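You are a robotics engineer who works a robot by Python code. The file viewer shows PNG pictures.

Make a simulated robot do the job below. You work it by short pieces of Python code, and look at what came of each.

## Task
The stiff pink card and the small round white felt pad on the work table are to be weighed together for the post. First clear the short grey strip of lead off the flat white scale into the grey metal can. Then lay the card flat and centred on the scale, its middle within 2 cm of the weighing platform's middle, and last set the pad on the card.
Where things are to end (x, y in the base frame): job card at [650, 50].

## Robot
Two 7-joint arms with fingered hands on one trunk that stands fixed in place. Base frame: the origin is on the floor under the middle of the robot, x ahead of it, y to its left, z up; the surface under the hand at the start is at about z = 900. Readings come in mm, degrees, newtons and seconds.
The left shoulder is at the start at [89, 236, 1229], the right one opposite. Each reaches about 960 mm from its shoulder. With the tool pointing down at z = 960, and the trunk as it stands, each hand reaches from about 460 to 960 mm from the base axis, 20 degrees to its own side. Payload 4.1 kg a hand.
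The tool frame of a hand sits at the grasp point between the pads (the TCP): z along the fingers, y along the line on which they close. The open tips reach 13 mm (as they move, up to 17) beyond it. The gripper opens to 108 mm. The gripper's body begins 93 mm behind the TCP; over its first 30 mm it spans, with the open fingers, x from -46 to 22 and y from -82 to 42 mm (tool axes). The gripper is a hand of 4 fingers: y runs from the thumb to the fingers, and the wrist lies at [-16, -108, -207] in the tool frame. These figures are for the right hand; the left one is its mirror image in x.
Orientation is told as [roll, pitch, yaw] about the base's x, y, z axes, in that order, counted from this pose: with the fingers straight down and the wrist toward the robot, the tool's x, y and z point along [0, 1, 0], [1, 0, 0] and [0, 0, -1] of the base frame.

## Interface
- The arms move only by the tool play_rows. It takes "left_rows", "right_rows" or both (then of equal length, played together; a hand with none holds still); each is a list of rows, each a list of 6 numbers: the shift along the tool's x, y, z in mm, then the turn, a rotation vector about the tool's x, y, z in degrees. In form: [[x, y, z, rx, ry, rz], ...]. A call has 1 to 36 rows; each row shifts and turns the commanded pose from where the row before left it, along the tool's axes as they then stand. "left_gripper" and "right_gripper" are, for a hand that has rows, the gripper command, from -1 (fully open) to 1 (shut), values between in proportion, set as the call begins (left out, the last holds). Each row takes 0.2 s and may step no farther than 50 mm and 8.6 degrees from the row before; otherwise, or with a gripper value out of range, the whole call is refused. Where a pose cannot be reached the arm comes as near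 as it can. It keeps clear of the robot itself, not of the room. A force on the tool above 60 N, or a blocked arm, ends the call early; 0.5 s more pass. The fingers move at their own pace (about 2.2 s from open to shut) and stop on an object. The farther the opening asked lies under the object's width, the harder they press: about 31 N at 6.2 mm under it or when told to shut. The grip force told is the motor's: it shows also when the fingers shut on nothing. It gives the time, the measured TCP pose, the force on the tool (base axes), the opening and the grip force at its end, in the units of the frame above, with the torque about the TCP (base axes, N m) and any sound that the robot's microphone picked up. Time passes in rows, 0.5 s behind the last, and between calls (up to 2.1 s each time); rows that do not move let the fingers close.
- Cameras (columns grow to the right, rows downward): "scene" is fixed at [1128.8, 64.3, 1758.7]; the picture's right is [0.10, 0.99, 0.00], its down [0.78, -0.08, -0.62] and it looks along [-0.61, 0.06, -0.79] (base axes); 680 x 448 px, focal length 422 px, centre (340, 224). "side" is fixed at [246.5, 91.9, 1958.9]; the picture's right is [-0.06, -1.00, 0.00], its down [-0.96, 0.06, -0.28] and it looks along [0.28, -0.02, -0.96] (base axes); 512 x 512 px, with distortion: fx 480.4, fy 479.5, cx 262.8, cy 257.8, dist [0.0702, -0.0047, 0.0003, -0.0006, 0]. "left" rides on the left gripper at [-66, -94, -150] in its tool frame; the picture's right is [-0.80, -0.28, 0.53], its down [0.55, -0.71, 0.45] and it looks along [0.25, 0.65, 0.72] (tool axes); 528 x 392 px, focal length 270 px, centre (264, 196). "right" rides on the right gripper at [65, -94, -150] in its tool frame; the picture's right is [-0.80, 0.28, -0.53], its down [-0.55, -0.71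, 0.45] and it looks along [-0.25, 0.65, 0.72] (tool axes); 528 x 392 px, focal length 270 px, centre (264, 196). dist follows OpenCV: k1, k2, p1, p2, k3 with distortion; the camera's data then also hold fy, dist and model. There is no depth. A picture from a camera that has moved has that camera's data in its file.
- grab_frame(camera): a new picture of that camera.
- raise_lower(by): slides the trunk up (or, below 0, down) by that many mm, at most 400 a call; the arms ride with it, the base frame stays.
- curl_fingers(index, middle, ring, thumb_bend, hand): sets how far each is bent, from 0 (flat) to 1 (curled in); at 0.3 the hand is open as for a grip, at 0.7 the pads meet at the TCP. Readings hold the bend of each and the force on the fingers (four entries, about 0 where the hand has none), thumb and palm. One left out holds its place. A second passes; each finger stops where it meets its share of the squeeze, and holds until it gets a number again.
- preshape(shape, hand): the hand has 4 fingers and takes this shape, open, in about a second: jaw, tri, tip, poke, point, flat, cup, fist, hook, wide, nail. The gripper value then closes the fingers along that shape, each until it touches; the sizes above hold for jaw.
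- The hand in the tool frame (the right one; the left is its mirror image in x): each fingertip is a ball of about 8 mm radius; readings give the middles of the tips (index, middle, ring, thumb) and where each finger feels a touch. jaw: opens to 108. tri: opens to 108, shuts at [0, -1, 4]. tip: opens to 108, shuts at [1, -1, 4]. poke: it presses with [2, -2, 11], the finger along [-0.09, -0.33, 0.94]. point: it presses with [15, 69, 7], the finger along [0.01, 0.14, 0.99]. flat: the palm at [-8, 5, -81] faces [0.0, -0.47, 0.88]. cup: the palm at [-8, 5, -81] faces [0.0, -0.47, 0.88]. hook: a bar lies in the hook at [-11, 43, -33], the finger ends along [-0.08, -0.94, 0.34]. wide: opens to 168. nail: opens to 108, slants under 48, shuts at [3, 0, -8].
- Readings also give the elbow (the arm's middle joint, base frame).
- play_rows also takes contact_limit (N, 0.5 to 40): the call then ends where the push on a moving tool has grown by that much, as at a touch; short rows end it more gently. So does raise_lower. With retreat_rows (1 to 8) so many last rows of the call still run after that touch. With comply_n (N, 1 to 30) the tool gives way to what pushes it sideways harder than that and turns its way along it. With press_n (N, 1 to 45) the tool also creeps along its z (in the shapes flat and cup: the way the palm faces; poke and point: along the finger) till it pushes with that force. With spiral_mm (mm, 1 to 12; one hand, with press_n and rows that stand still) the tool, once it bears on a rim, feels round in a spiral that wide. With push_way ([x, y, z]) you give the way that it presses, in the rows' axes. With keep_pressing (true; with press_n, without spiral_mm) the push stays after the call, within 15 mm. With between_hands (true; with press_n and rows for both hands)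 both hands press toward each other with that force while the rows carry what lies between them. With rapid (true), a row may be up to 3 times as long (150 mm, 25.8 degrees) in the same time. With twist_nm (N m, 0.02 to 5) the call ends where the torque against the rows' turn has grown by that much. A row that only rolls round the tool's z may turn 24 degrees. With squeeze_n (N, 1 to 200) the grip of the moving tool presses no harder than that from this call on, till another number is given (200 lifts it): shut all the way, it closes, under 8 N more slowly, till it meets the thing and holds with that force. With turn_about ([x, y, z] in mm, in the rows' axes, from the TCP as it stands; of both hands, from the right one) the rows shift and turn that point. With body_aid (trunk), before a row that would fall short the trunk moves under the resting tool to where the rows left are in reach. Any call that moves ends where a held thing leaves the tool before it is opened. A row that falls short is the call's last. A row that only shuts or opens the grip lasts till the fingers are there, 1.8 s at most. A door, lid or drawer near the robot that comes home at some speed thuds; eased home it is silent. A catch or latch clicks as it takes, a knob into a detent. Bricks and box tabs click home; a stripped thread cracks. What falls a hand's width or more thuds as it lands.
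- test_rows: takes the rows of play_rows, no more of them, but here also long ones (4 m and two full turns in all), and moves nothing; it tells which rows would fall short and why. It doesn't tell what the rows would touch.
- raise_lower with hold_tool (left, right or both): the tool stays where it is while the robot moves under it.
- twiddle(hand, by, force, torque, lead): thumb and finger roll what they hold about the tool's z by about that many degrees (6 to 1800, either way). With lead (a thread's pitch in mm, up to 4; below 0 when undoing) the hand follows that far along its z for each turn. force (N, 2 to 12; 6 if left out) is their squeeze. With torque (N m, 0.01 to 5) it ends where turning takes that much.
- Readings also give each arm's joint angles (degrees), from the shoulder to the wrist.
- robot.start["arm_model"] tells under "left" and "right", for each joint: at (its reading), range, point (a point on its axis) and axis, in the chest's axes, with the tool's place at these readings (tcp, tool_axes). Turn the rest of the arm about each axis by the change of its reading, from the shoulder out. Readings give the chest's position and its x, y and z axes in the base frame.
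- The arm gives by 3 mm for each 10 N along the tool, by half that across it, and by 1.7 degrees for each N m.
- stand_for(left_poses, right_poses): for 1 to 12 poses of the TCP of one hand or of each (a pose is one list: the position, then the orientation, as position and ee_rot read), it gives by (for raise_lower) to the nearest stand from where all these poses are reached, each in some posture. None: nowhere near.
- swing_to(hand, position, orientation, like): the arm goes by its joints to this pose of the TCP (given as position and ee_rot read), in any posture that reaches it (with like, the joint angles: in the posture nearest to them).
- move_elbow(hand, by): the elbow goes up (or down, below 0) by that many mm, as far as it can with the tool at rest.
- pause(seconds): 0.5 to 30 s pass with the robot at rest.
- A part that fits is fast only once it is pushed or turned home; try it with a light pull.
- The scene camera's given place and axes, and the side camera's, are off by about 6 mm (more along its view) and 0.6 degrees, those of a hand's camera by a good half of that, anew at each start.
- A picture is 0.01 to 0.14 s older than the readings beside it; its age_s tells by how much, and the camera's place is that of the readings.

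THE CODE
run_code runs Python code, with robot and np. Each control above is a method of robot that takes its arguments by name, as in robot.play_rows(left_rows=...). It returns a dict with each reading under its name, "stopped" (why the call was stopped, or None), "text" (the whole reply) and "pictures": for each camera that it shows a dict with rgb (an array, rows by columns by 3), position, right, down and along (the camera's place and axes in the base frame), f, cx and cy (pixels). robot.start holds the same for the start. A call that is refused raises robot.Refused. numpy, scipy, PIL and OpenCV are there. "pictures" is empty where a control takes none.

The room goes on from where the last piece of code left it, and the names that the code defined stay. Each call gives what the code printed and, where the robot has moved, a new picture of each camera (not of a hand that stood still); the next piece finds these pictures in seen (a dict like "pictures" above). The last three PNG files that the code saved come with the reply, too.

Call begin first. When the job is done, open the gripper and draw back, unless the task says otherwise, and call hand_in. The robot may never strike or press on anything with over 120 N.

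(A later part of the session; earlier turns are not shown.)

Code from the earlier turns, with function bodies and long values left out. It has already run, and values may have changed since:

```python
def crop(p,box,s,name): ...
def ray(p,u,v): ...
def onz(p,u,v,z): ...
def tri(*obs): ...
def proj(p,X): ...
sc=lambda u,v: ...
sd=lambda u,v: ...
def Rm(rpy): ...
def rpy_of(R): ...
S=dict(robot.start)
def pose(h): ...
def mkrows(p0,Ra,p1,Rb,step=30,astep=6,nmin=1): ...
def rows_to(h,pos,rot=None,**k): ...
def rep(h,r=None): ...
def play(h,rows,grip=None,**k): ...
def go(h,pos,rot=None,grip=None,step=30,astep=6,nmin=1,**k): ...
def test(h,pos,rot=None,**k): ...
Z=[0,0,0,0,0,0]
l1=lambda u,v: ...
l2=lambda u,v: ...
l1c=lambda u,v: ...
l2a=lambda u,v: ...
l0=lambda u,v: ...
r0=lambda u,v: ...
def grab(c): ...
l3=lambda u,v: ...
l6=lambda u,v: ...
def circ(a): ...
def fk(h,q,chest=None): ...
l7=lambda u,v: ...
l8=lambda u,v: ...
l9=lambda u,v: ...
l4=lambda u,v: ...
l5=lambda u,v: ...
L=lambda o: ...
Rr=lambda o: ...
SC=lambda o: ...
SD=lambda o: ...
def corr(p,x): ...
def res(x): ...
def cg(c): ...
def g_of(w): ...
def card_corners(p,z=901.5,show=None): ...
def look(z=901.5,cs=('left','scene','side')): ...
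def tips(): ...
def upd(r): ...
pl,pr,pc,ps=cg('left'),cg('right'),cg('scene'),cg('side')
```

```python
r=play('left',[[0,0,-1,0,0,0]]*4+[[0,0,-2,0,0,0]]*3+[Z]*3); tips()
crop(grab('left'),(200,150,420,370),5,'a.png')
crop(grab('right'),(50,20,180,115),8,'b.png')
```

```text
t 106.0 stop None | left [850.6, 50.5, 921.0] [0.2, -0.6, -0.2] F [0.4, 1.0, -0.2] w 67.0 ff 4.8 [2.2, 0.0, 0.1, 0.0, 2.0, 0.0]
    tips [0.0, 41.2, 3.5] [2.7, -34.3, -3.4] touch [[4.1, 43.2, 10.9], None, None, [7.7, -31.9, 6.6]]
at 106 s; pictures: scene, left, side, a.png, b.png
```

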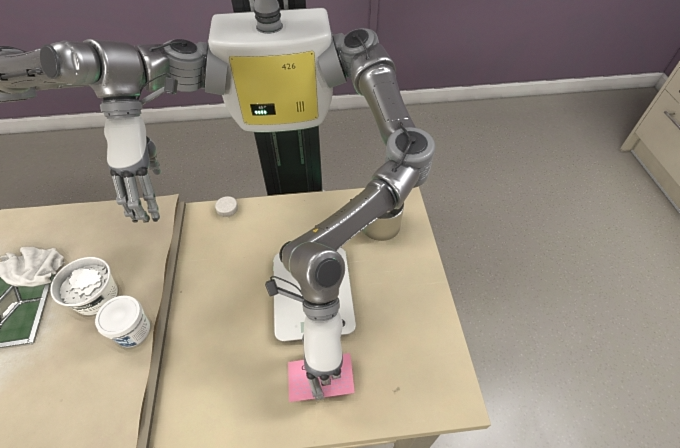

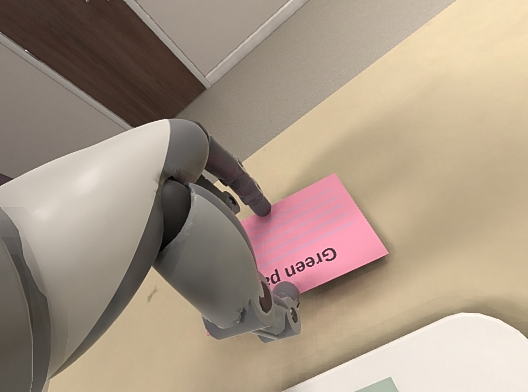

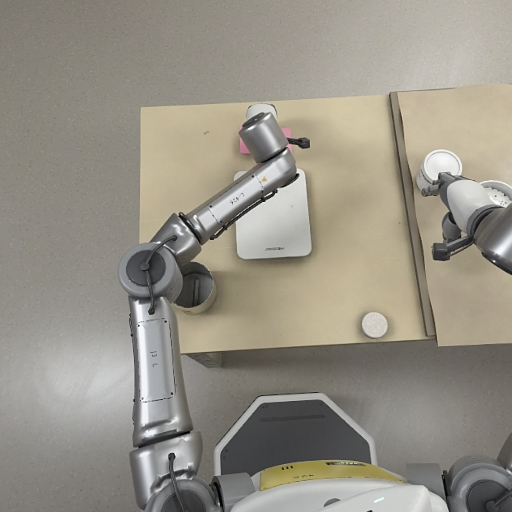

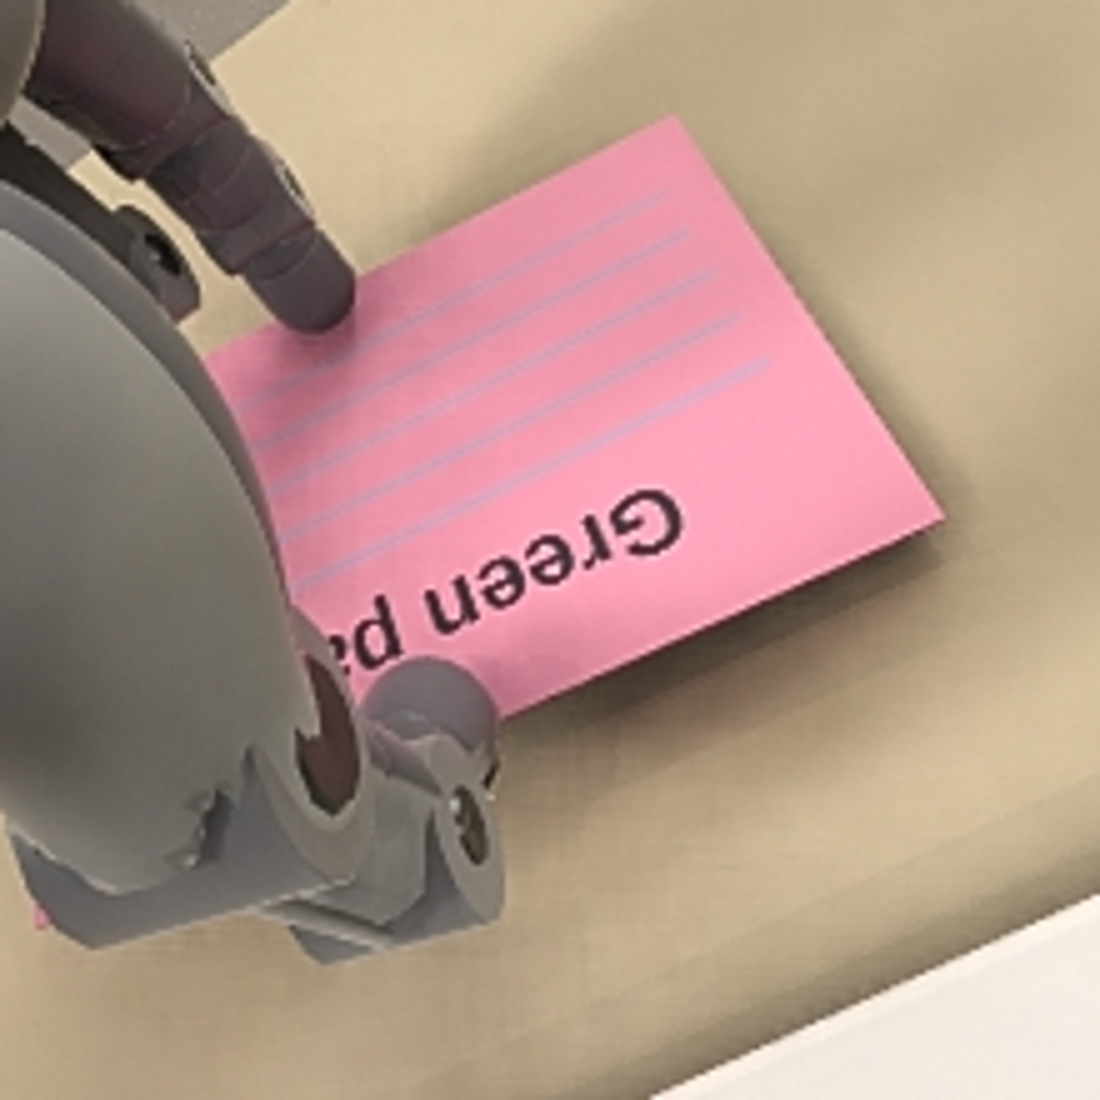

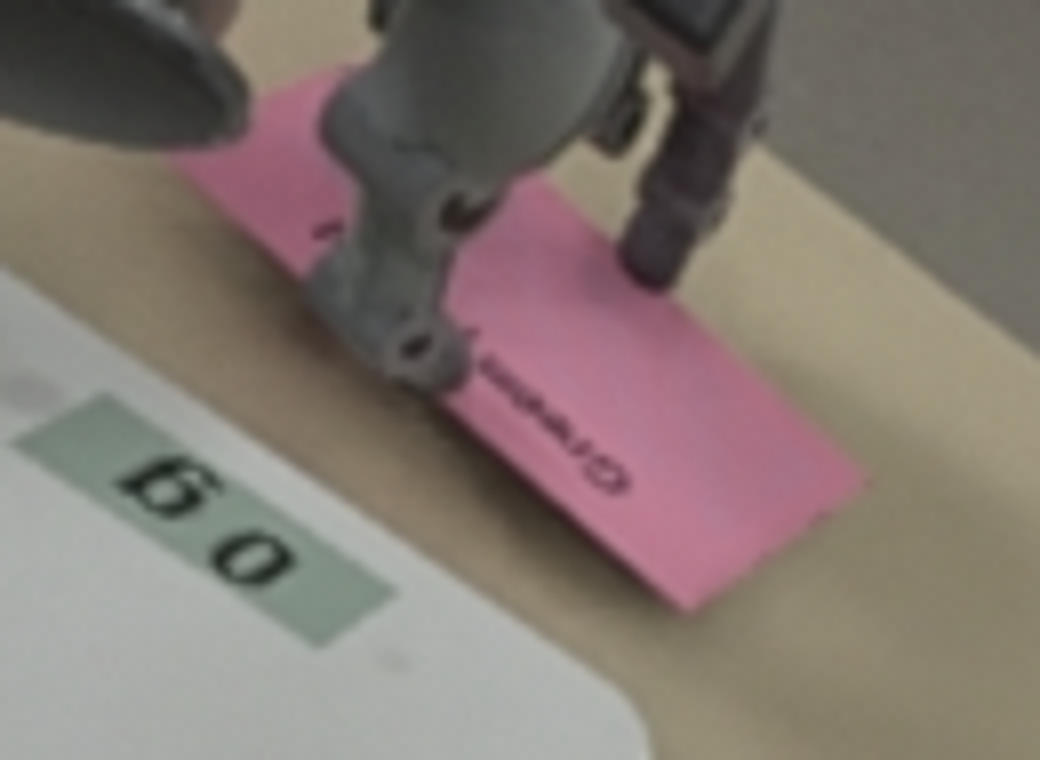

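```python
r=play('left',[[0,0,-1.5,0,0,0]]*5+[Z]*3); tips()
crop(grab('left'),(200,150,420,370),5,'a.png')
crop(grab('right'),(50,15,180,110),8,'b.png')
```

```text
t 107.5 stop stopped in row 6 (left hand): the held thing left the tool; the commanded pose is now the measured one | left [854.0, 50.7, 927.7] [0.2, -0.6, -0.2] F [1.2, -0.2, 0.2] w 61.3 ff 4.6 [0.0, 0.0, 0.0, 0.1, 0.0, 0.1]
    tips [-1.0, 38.3, -0.3] [3.2, -37.4, -3.0] touch None
at 108 s; pictures: scene, left, side, a.png, b.png
```

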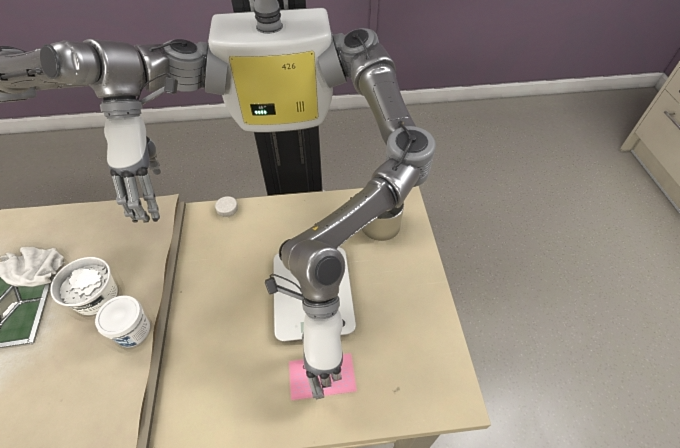

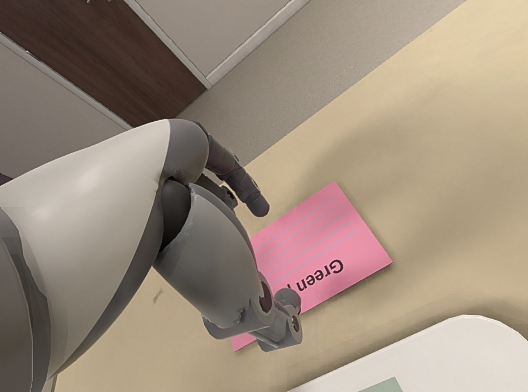

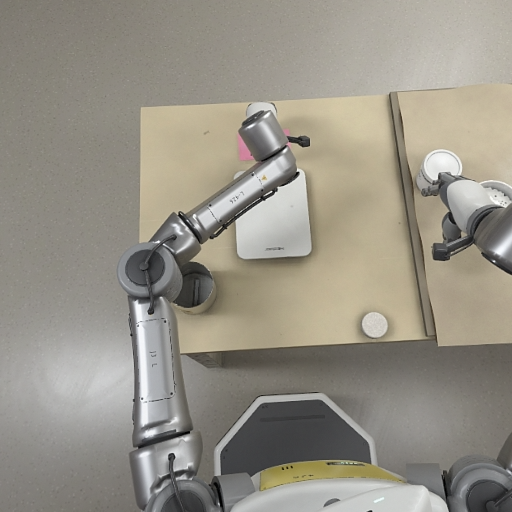

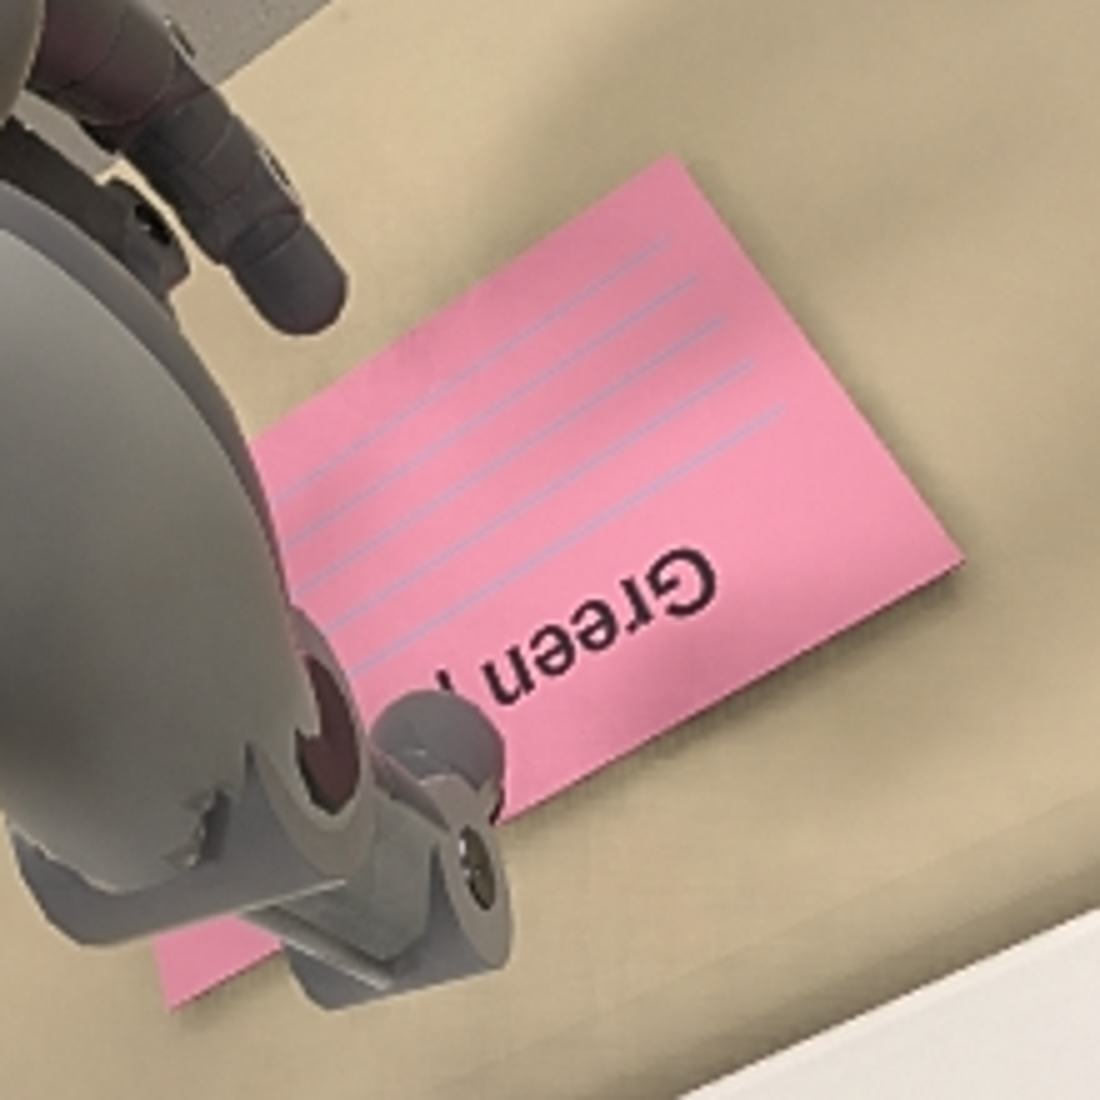

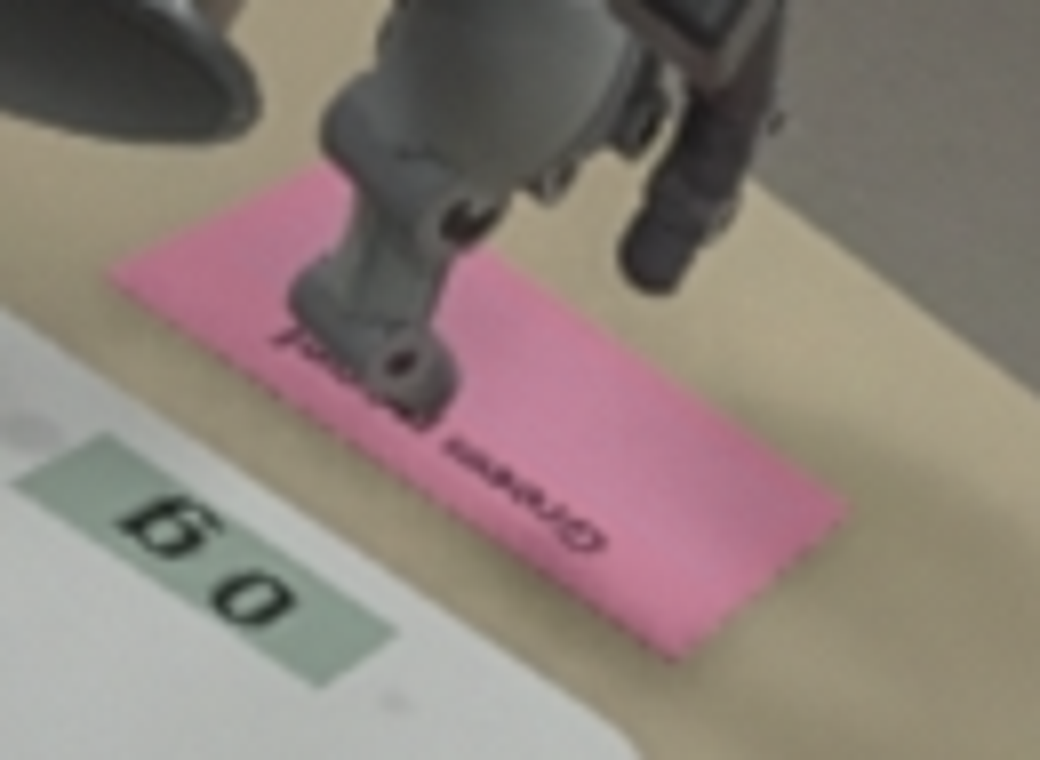

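```python
r=go('left',[820,60,1000],[0,0,0],step=15)
upd(robot.preshape(shape='flat',hand='left')); print(S['left_fingertips'],S['left_bend'])
look()
crop(grab('right'),(20,0,220,130),6,'b.png')
```

```text
t 109.2 stop None | left [817.5, 61.5, 1000.9] [0.2, -0.2, -0.2] F [-0.2, 0.5, 0.4] w 60.5 ff 0.1 [0.0, 0.1, 0.1, 0.0, 0.1, 0.1]
[[-12.3, 103.0, -24.1], [12.4, 111.4, -18.1], [34.8, 100.2, -20.0], [-12.4, 50.1, -25.6]] [0.01, 0.02, 0.04, 0.32]
left {'c': (852.8, 57.2), 'w': 75.5, 'h': 126.3, 'ang': 1.4, 'x': (814.0, 891.8), 'y': (-6.6, 120.8)}
scene {'c': (852.5, 55.8), 'w': 74.5, 'h': 126.1, 'ang': 1.4, 'x': (814.8, 890.9), 'y': (-7.2, 119.4)}
side {'c': (839.8, 55.9), 'w': 48.4, 'h': 125.2, 'ang': 2.0, 'x': (814.2, 866.0), 'y': (-5.9, 118.4)}
at 110 s; pictures: scene, left, side, b.png
```

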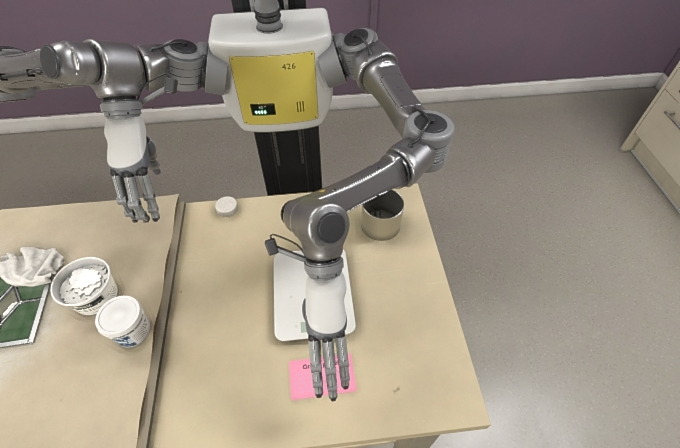

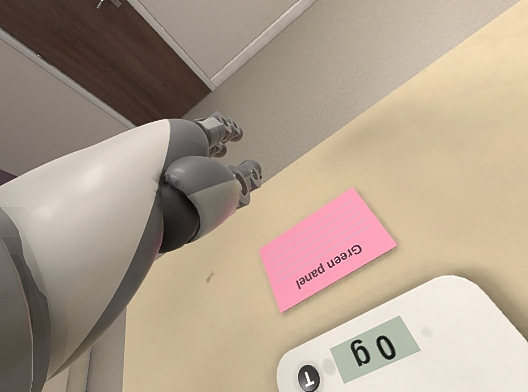

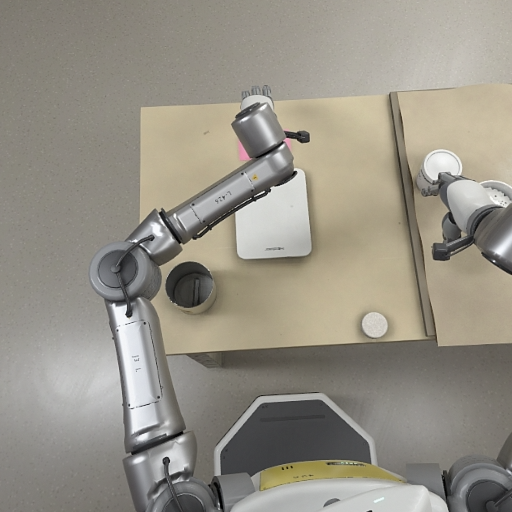

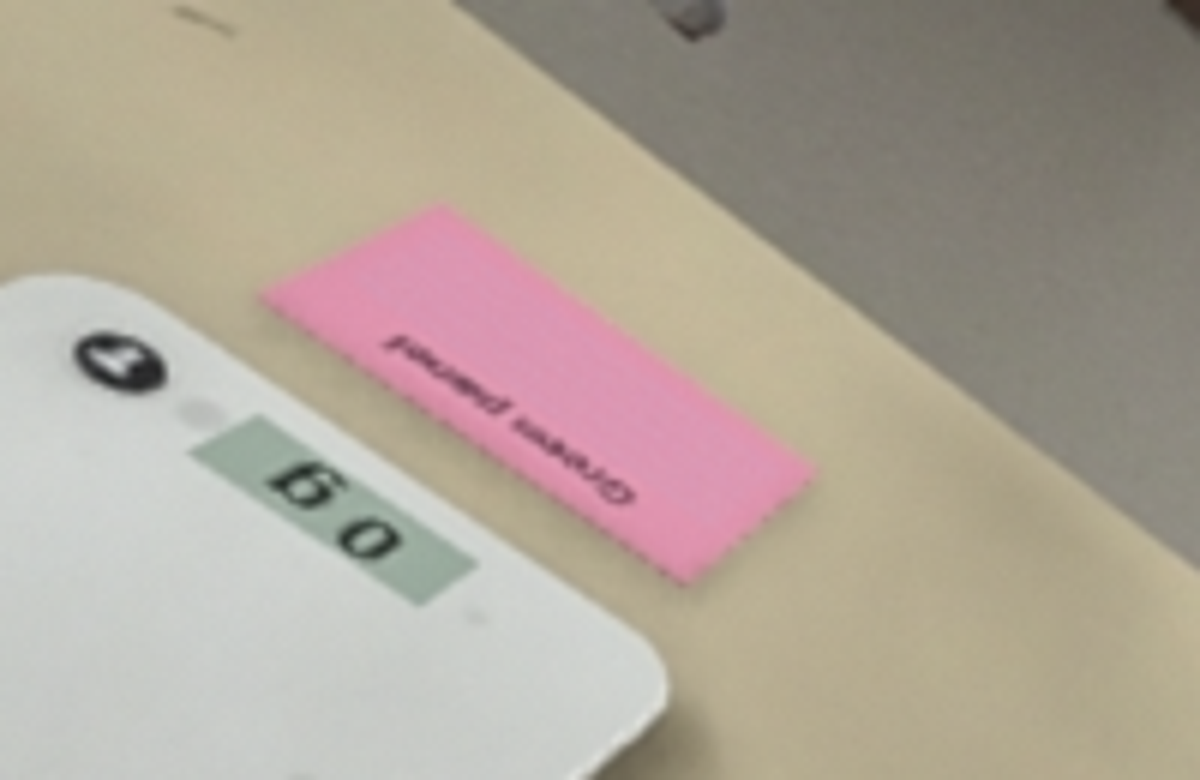

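```python
def tipsW(h='left'):
    p,R=pose(h); return np.array([p+R@np.array(t) for t in S[h+'_fingertips']])
test('left',[745,35,990],[0,20,0])
r=go('left',[745,35,990],[0,20,0],step=15,astep=4)
print(tipsW(),S['left_elbow'],S['left_joint angles'])
upd(robot.curl_fingers(hand='left',index=0.1,ring=0.08)); print(S['left_fingertips'],S['left_bend'],S['left_shape']); print(tipsW())
```

```text
every row is in reach
left fingertips at the last pose, as now bent (base frame): [[851.0, 23.0, 978.0], [857.0, 47.0, 968.0], [847.0, 70.0, 974.0], [802.0, 22.0, 997.0]]
t 111.8 stop None | left [746.2, 34.6, 988.4] [-0.4, 20.0, -0.1] F [0.8, -0.3, -0.6] w 0.0 ff 0.0 [0.0, 0.0, 0.0, 0.0, 0.0, 0.0]
[[852.6  22.1 977.9]
 [861.9  46.4 969.1]
 [854.   69.8 977.8]
 [806.   20.6 999.4]] [468.8, 291.8, 1165.3] [89.5, 31.2, -66.4, 74.4, 76.9, -88.7, 60.4]
[[-12.4, 99.5, -20.1], [11.9, 115.3, -21.5], [32.7, 96.4, -17.0], [-14.0, 54.5, -30.5]] [0.04, 0.0, 0.08, 0.3] fingers
[[846.9  22.  973.4]
 [862.2  46.2 969.2]
 [843.   67.1 971.3]
 [808.1  20.5 998.6]]
at 113 s; pictures: scene, left, side
```

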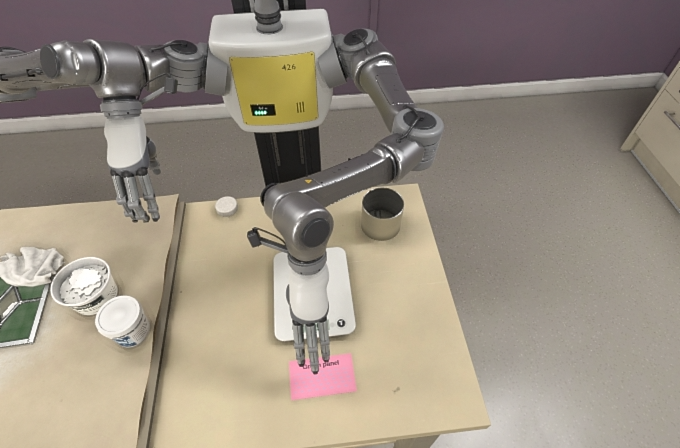

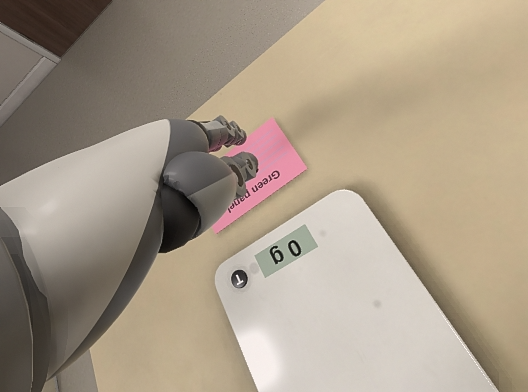

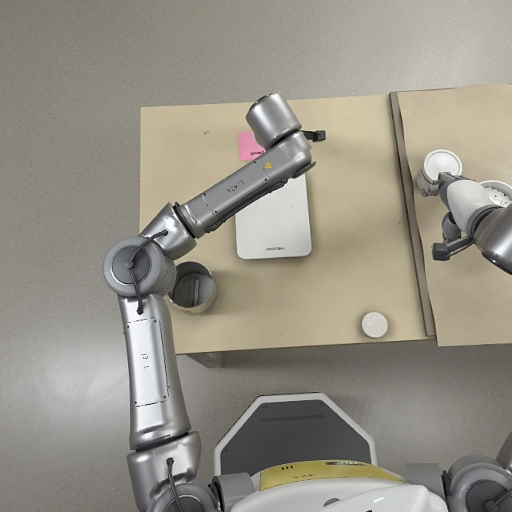

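```python
upd(robot.curl_fingers(hand='left',index=0.14,ring=0.11)); print(tipsW())
def down_way(h='left'):
    p,R=pose(h); return [float(x) for x in R.T@np.array([0,0,-1.])]
def wrows(d,n,h='left'):
    p,R=pose(h); return [[float(x) for x in R.T@np.array(d,float)/n]+[0,0,0]]*n
r=go('left',[749,25,940],[0,20,0],step=8,contact_limit=2.5)
r=go('left',[749,25,922],[0,20,0],step=1.5,contact_limit=1.5)
r=play('left',[Z]*4,press_n=3,push_way=down_way()); print(tipsW(),S.get('left_touch'))
r=play('left',wrows([0,30,0],6),press_n=3,push_way=down_way()); print(S.get('left_touch'))
look()
```

```text
[[842.9  23.1 972.4]
 [862.2  46.2 969.2]
 [837.6  66.6 969.2]
 [808.1  20.5 998.6]]
t 116.8 stop None | left [747.3, 25.0, 940.5] [-0.2, 20.2, 0.3] F [-0.6, 0.2, -0.6] w 23.5 ff 0.1 [0.0, 0.1, 0.0, 0.1, 0.0, 0.0]
t 119.4 stop stopped in row 10 (left hand): the force on the tool changed by as much as was asked; the commanded pose now lies on the row's line, as far along as the tool got | left [749.5, 25.2, 929.7] [0.3, 20.1, -0.1] F [0.0, -0.7, 1.8] w 24.0 ff 0.7 [0.9, 0.0, 0.0, 0.1, 0.1, 0.1]
t 120.5 stop None | left [748.8, 24.8, 928.4] [0.3, 19.8, 0.1] F [-1.2, -0.7, 2.3] w 24.5 ff 1.1 [2.1, 0.3, 0.0, 0.1, 0.1, 0.0]
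[[835.4  12.9 908.5]
 [864.6  36.8 909.6]
 [839.   57.1 910.2]
 [808.5  10.6 937.1]] [[-11.2, 90.0, -4.2], None, None, None]
t 122.1 stop None | left [749.7, 55.7, 927.9] [0.2, 19.7, -0.1] F [-0.9, -0.7, 3.7] w 24.4 ff 1.5 [2.7, 0.3, 0.0, 0.0, 0.0, 0.0]
[[-10.4, 88.8, -5.2], [11.8, 116.8, -14.2], None, None]
left {'c': (855.2, 44.9), 'w': 45.6, 'h': 75.7, 'ang': -87.7, 'x': (817.6, 893.4), 'y': (21.0, 69.1)}
scene {'c': (854.9, 84.8), 'w': 74.5, 'h': 126.1, 'ang': 2.1, 'x': (815.5, 893.7), 'y': (21.4, 148.7)}
side {'c': (853.4, 127.6), 'w': 41.7, 'h': 76.0, 'ang': -85.8, 'x': (815.7, 890.8), 'y': (104.4, 148.8)}
at 122 s; pictures: scene, left, side
```

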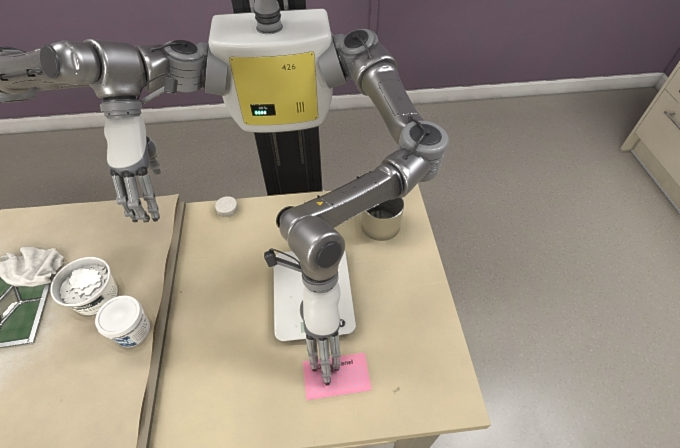

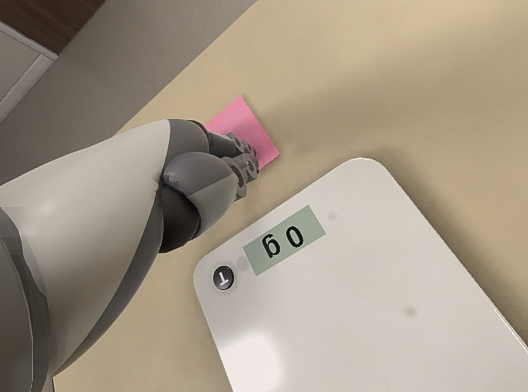

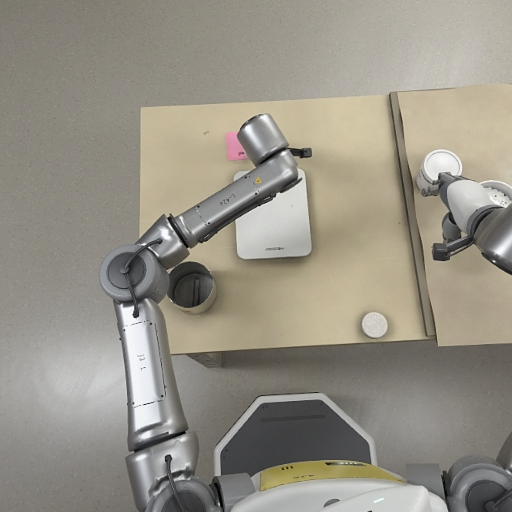

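```python
r=play('left',wrows([0,110,0],14),press_n=3,push_way=down_way()); print(S.get('left_touch'),S['left_elbow'])
look(cs=('scene',))
r=play('left',wrows([-45,90,0],13),press_n=3,push_way=down_way()); print(S.get('left_touch'),S['left_elbow'])
look()
```

```text
t 125.3 stop None | left [748.5, 166.0, 928.9] [0.1, 19.8, -0.1] F [0.1, -0.5, 3.0] w 24.4 ff 1.4 [2.6, 0.4, 0.1, 0.1, 0.0, 0.0]
[[-11.0, 88.8, -5.1], [12.7, 117.8, -14.6], None, None] [441.4, 389.1, 1121.5]
scene {'c': (854.0, 196.8), 'w': 74.5, 'h': 126.3, 'ang': 2.1, 'x': (814.7, 892.8), 'y': (132.7, 260.8)}
t 128.3 stop None | left [703.3, 254.2, 928.5] [0.1, 19.8, 0.0] F [0.4, -1.8, 2.5] w 24.8 ff 1.1 [2.3, 0.3, 0.0, 0.0, 0.0, 0.0]
[[-11.2, 90.2, -4.6], [11.0, 118.0, -14.8], None, None] [391.4, 473.6, 1122.5]
left {'c': (810.4, 246.1), 'w': 46.7, 'h': 75.5, 'ang': -88.3, 'x': (772.9, 848.6), 'y': (222.1, 270.6)}
scene {'c': (809.4, 286.3), 'w': 74.4, 'h': 126.1, 'ang': 2.2, 'x': (770.2, 848.3), 'y': (222.6, 350.6)}
side {'c': (812.7, 254.5), 'w': 65.7, 'h': 70.9, 'ang': -87.3, 'x': (778.7, 849.1), 'y': (221.5, 288.8)}
at 128 s; pictures: scene, left, side
```

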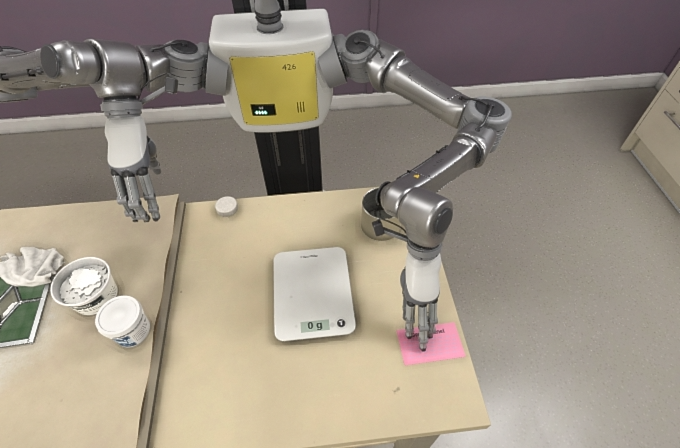

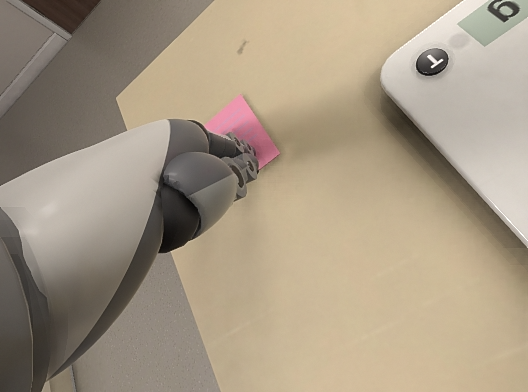

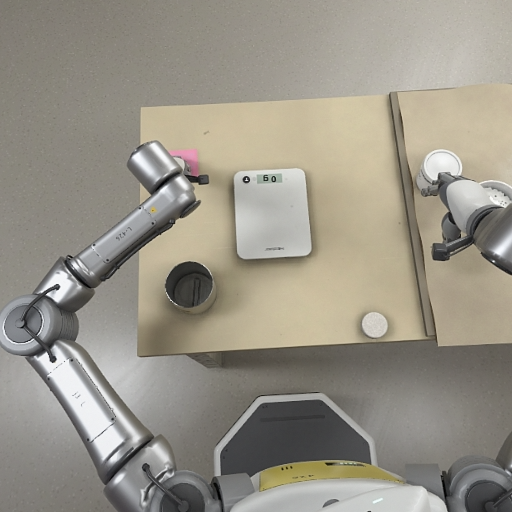

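```python
pl=cg('left')
print([onz(pl,u,v,900) for u,v in ((116.5,97),(171,251),(219,391))])
p,R=pose('left')
piv=R.T@(np.array([809,286,901.])-p)
rv=R.T@np.array([0,0,-2.0/4])
r=play('left',[[0,0,0]+[float(x) for x in rv]]*4,press_n=3,push_way=down_way(),turn_about=[float(x) for x in piv])
look(cs=('scene',))
r=play('left',wrows([0,50,0],10),press_n=3,push_way=down_way()); print(S.get('left_touch'),S['left_elbow'])
look()
crop(grab('scene'),(400,290,520,400),8,'a.png')
```

```text
[array([974.8, 357.7, 900. ]), array([759.1, 358.4, 900. ]), array([637.2, 360.2, 900. ])]
t 129.4 stop None | left [701.8, 258.5, 927.5] [0.0, 19.5, -1.8] F [0.5, -0.2, 2.7] w 24.9 ff 1.1 [2.3, 0.5, 0.3, 0.1, 0.0, 0.0]
scene {'c': (808.4, 287.7), 'w': 75.3, 'h': 126.1, 'ang': 1.9, 'x': (770.0, 847.3), 'y': (223.8, 351.5)}
t 131.7 stop None | left [702.1, 309.4, 929.0] [0.0, 19.5, -1.9] F [-0.4, -0.9, 3.3] w 24.9 ff 1.9 [2.7, 0.4, 0.1, 0.0, 0.0, 0.0]
[[-11.3, 90.3, -4.9], [12.5, 116.6, -15.3], None, None] [369.8, 497.7, 1123.0]
left {'c': (809.7, 296.7), 'w': 46.6, 'h': 75.8, 'ang': -89.2, 'x': (771.9, 847.6), 'y': (273.3, 320.5)}
scene {'c': (808.5, 338.0), 'w': 76.9, 'h': 128.1, 'ang': 1.2, 'x': (769.0, 846.3), 'y': (274.3, 402.4)}
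side {'c': (811.7, 317.9), 'w': 70.3, 'h': 91.6, 'ang': 0.0, 'x': (776.6, 846.9), 'y': (272.1, 363.7)}
at 132 s; pictures: scene, left, side, a.png
```

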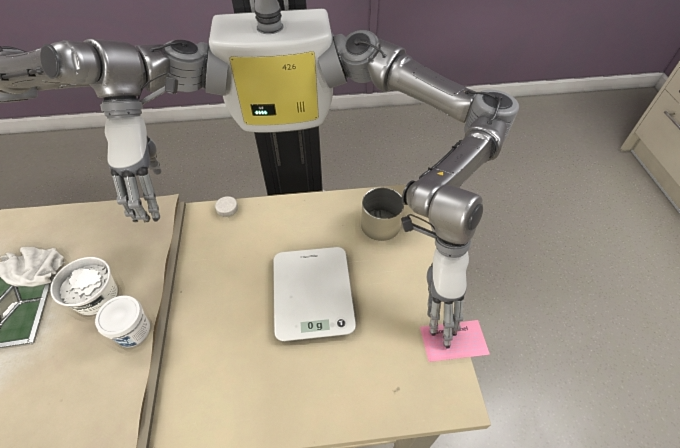

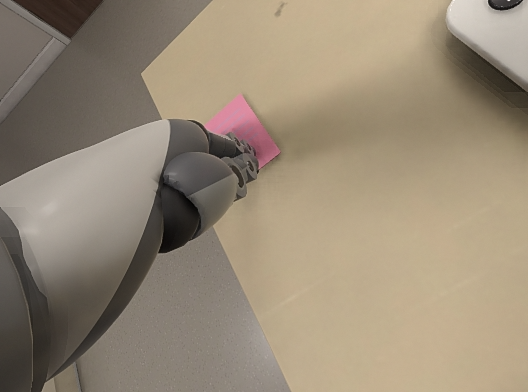

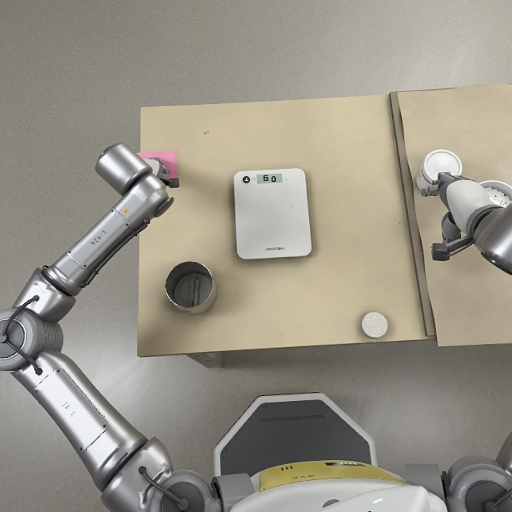

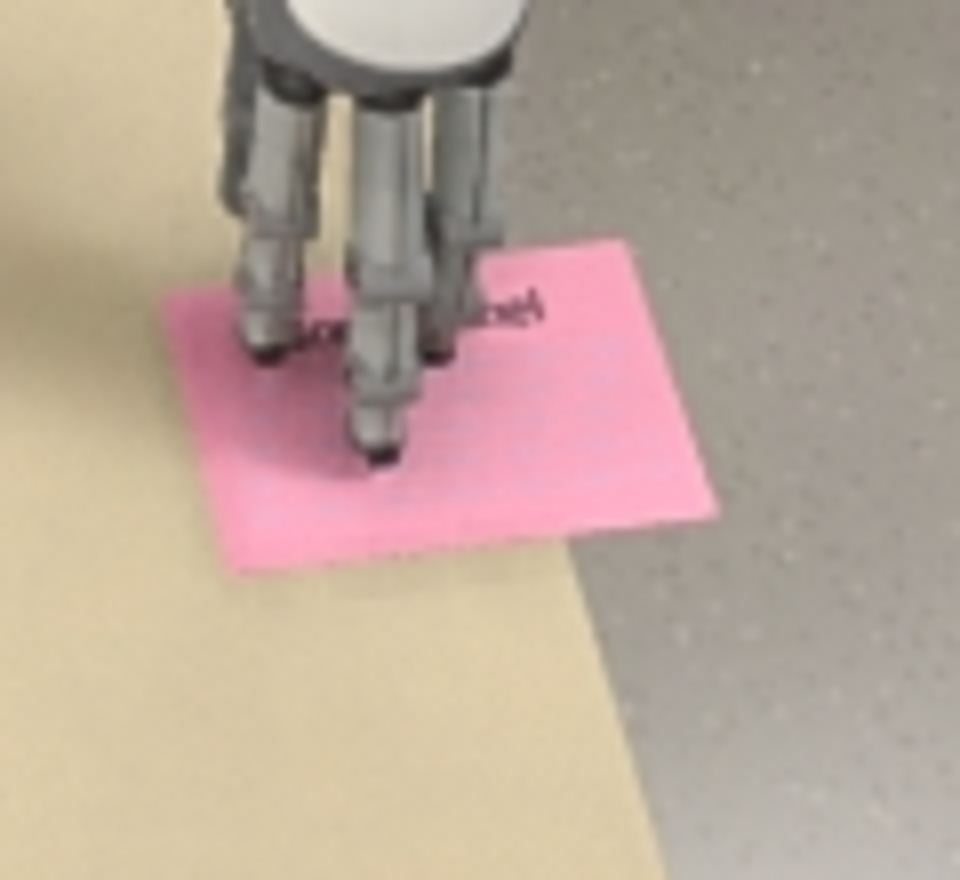

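```python
r=play('left',wrows([0,4,0],2),press_n=3,push_way=down_way())
r=play('left',wrows([0,0,8],4)+wrows([0,0,62],5))
look(cs=('scene',))
r=go('left',[805,381,990],[0,0,0],step=15,astep=4)
upd(robot.preshape(shape='tri',hand='left'))
r=go('left',[808,381,945],[0,0,0],step=10,grip=g_of(100)); print(S['left_fingertips'],S['left_elbow'])
look()
crop(grab('scene'),(400,290,520,400),8,'a.png')
```

```text
t 132.5 stop None | left [701.7, 313.4, 928.1] [0.0, 19.5, -1.9] F [-0.7, -1.7, 3.5] w 24.9 ff 1.9 [2.6, 0.4, 0.2, 0.0, 0.1, 0.0]
t 135.1 stop None | left [702.5, 313.6, 996.8] [0.0, 20.0, -1.9] F [0.0, -0.7, 0.2] w 24.6 ff 0.2 [0.0, 0.0, 0.0, 0.0, 0.0, 0.0]
scene {'c': (807.1, 344.7), 'w': 77.0, 'h': 127.7, 'ang': 0.5, 'x': (768.1, 845.4), 'y': (280.6, 408.5)}
t 137.5 stop None | left [805.7, 381.0, 989.4] [0.1, 0.1, -0.1] F [-0.4, -0.1, -0.6] w 24.6 ff 0.0 [0.1, 0.0, 0.1, 0.1, 0.0, 0.0]
t 140.0 stop None | left [807.8, 379.4, 946.1] [0.1, 0.1, -0.1] F [-0.2, -0.2, 0.1] w 99.9 ff 0.0 [0.1, 0.1, 0.1, 0.0, 0.0, 0.0]
[[-9.8, 56.3, 4.1], [10.2, 58.2, 4.5], [27.2, -8.2, -60.4], [6.7, -57.5, 3.3]] [369.2, 500.7, 1106.4]
left {'c': (807.9, 342.1), 'w': 75.9, 'h': 126.1, 'ang': 0.4, 'x': (769.6, 845.6), 'y': (278.8, 405.2)}
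scene {'c': (807.0, 344.5), 'w': 76.8, 'h': 127.2, 'ang': 0.5, 'x': (768.1, 845.2), 'y': (280.6, 407.8)}
side {'c': (808.5, 334.7), 'w': 74.7, 'h': 110.8, 'ang': -0.0, 'x': (771.1, 845.9), 'y': (279.3, 390.1)}
at 140 s; pictures: scene, left, side, a.png
```

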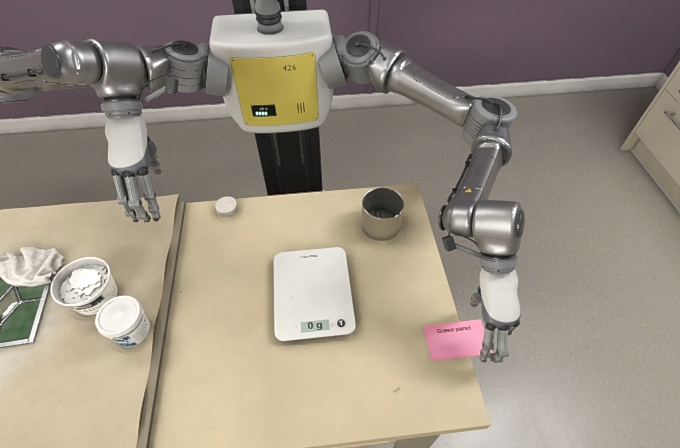

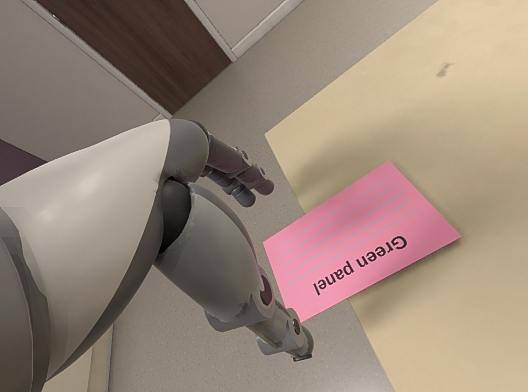

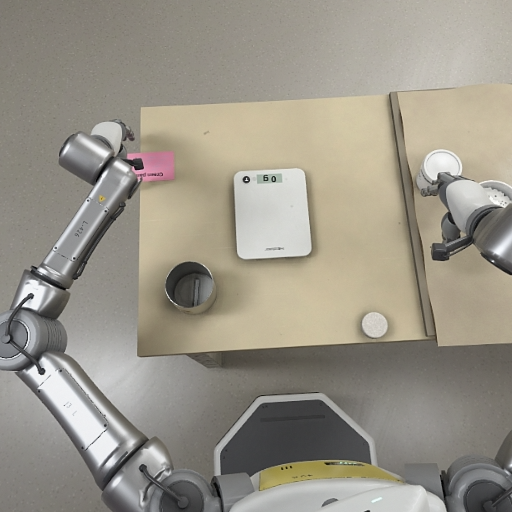

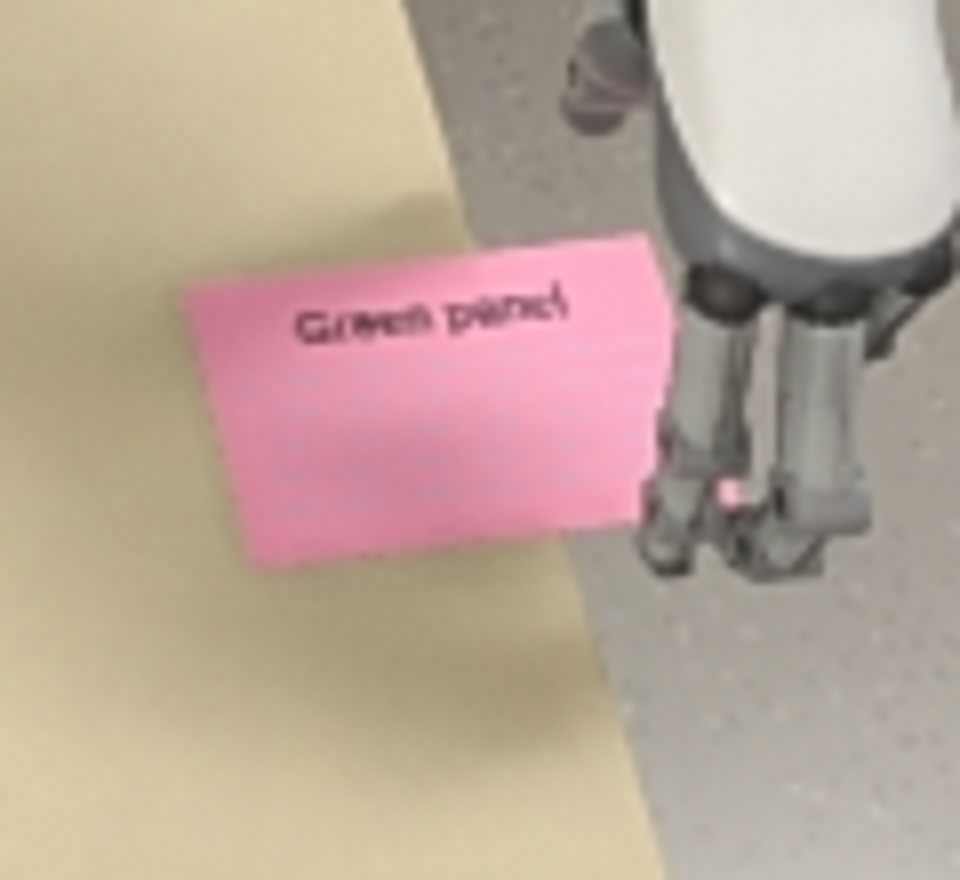

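```python
r=go('left',[808,381,920],[0,0,0.3],step=6,contact_limit=2.5)
r=go('left',[808,381,903.5],[0,0,0.3],step=2,contact_limit=1.5)
r=play('left',[Z]*4,grip=g_of(88),squeeze_n=5)
print(tipsW(),S.get('left_touch'))
look(cs=('left','scene'))
crop(grab('left'),(200,130,470,380),4,'a.png')
crop(grab('scene'),(400,290,520,400),8,'b.png')
```

```text
t 141.5 stop None | left [809.2, 381.7, 919.2] [-0.3, -0.1, 0.2] F [0.1, 0.2, 0.2] w 99.9 ff 0.0 [0.0, 0.0, 0.0, 0.0, 0.0, 0.0]
t 143.6 stop None | left [806.5, 379.6, 903.3] [-0.2, 0.1, 0.6] F [0.2, 0.1, 0.1] w 99.9 ff 0.0 [0.0, 0.0, 0.0, 0.1, 0.1, 0.0]
t 144.9 stop None | left [804.9, 379.7, 904.0] [-0.2, 0.1, 0.6] F [0.0, 0.2, -0.2] w 88.7 ff 0.1 [0.0, 0.1, 0.0, 0.1, 0.0, 0.0]
[[856.8 370.4 899. ]
 [856.1 390.1 899.6]
 [796.7 406.6 962.9]
 [753.5 384.6 900.3]] None
left {'c': (808.0, 339.6), 'w': 76.3, 'h': 121.4, 'ang': 0.4, 'x': (769.6, 846.0), 'y': (278.8, 400.5)}
scene {'c': (806.8, 338.8), 'w': 76.1, 'h': 115.8, 'ang': 0.5, 'x': (768.3, 845.2), 'y': (280.6, 396.5)}
at 145 s; pictures: scene, left, side, a.png, b.png
```

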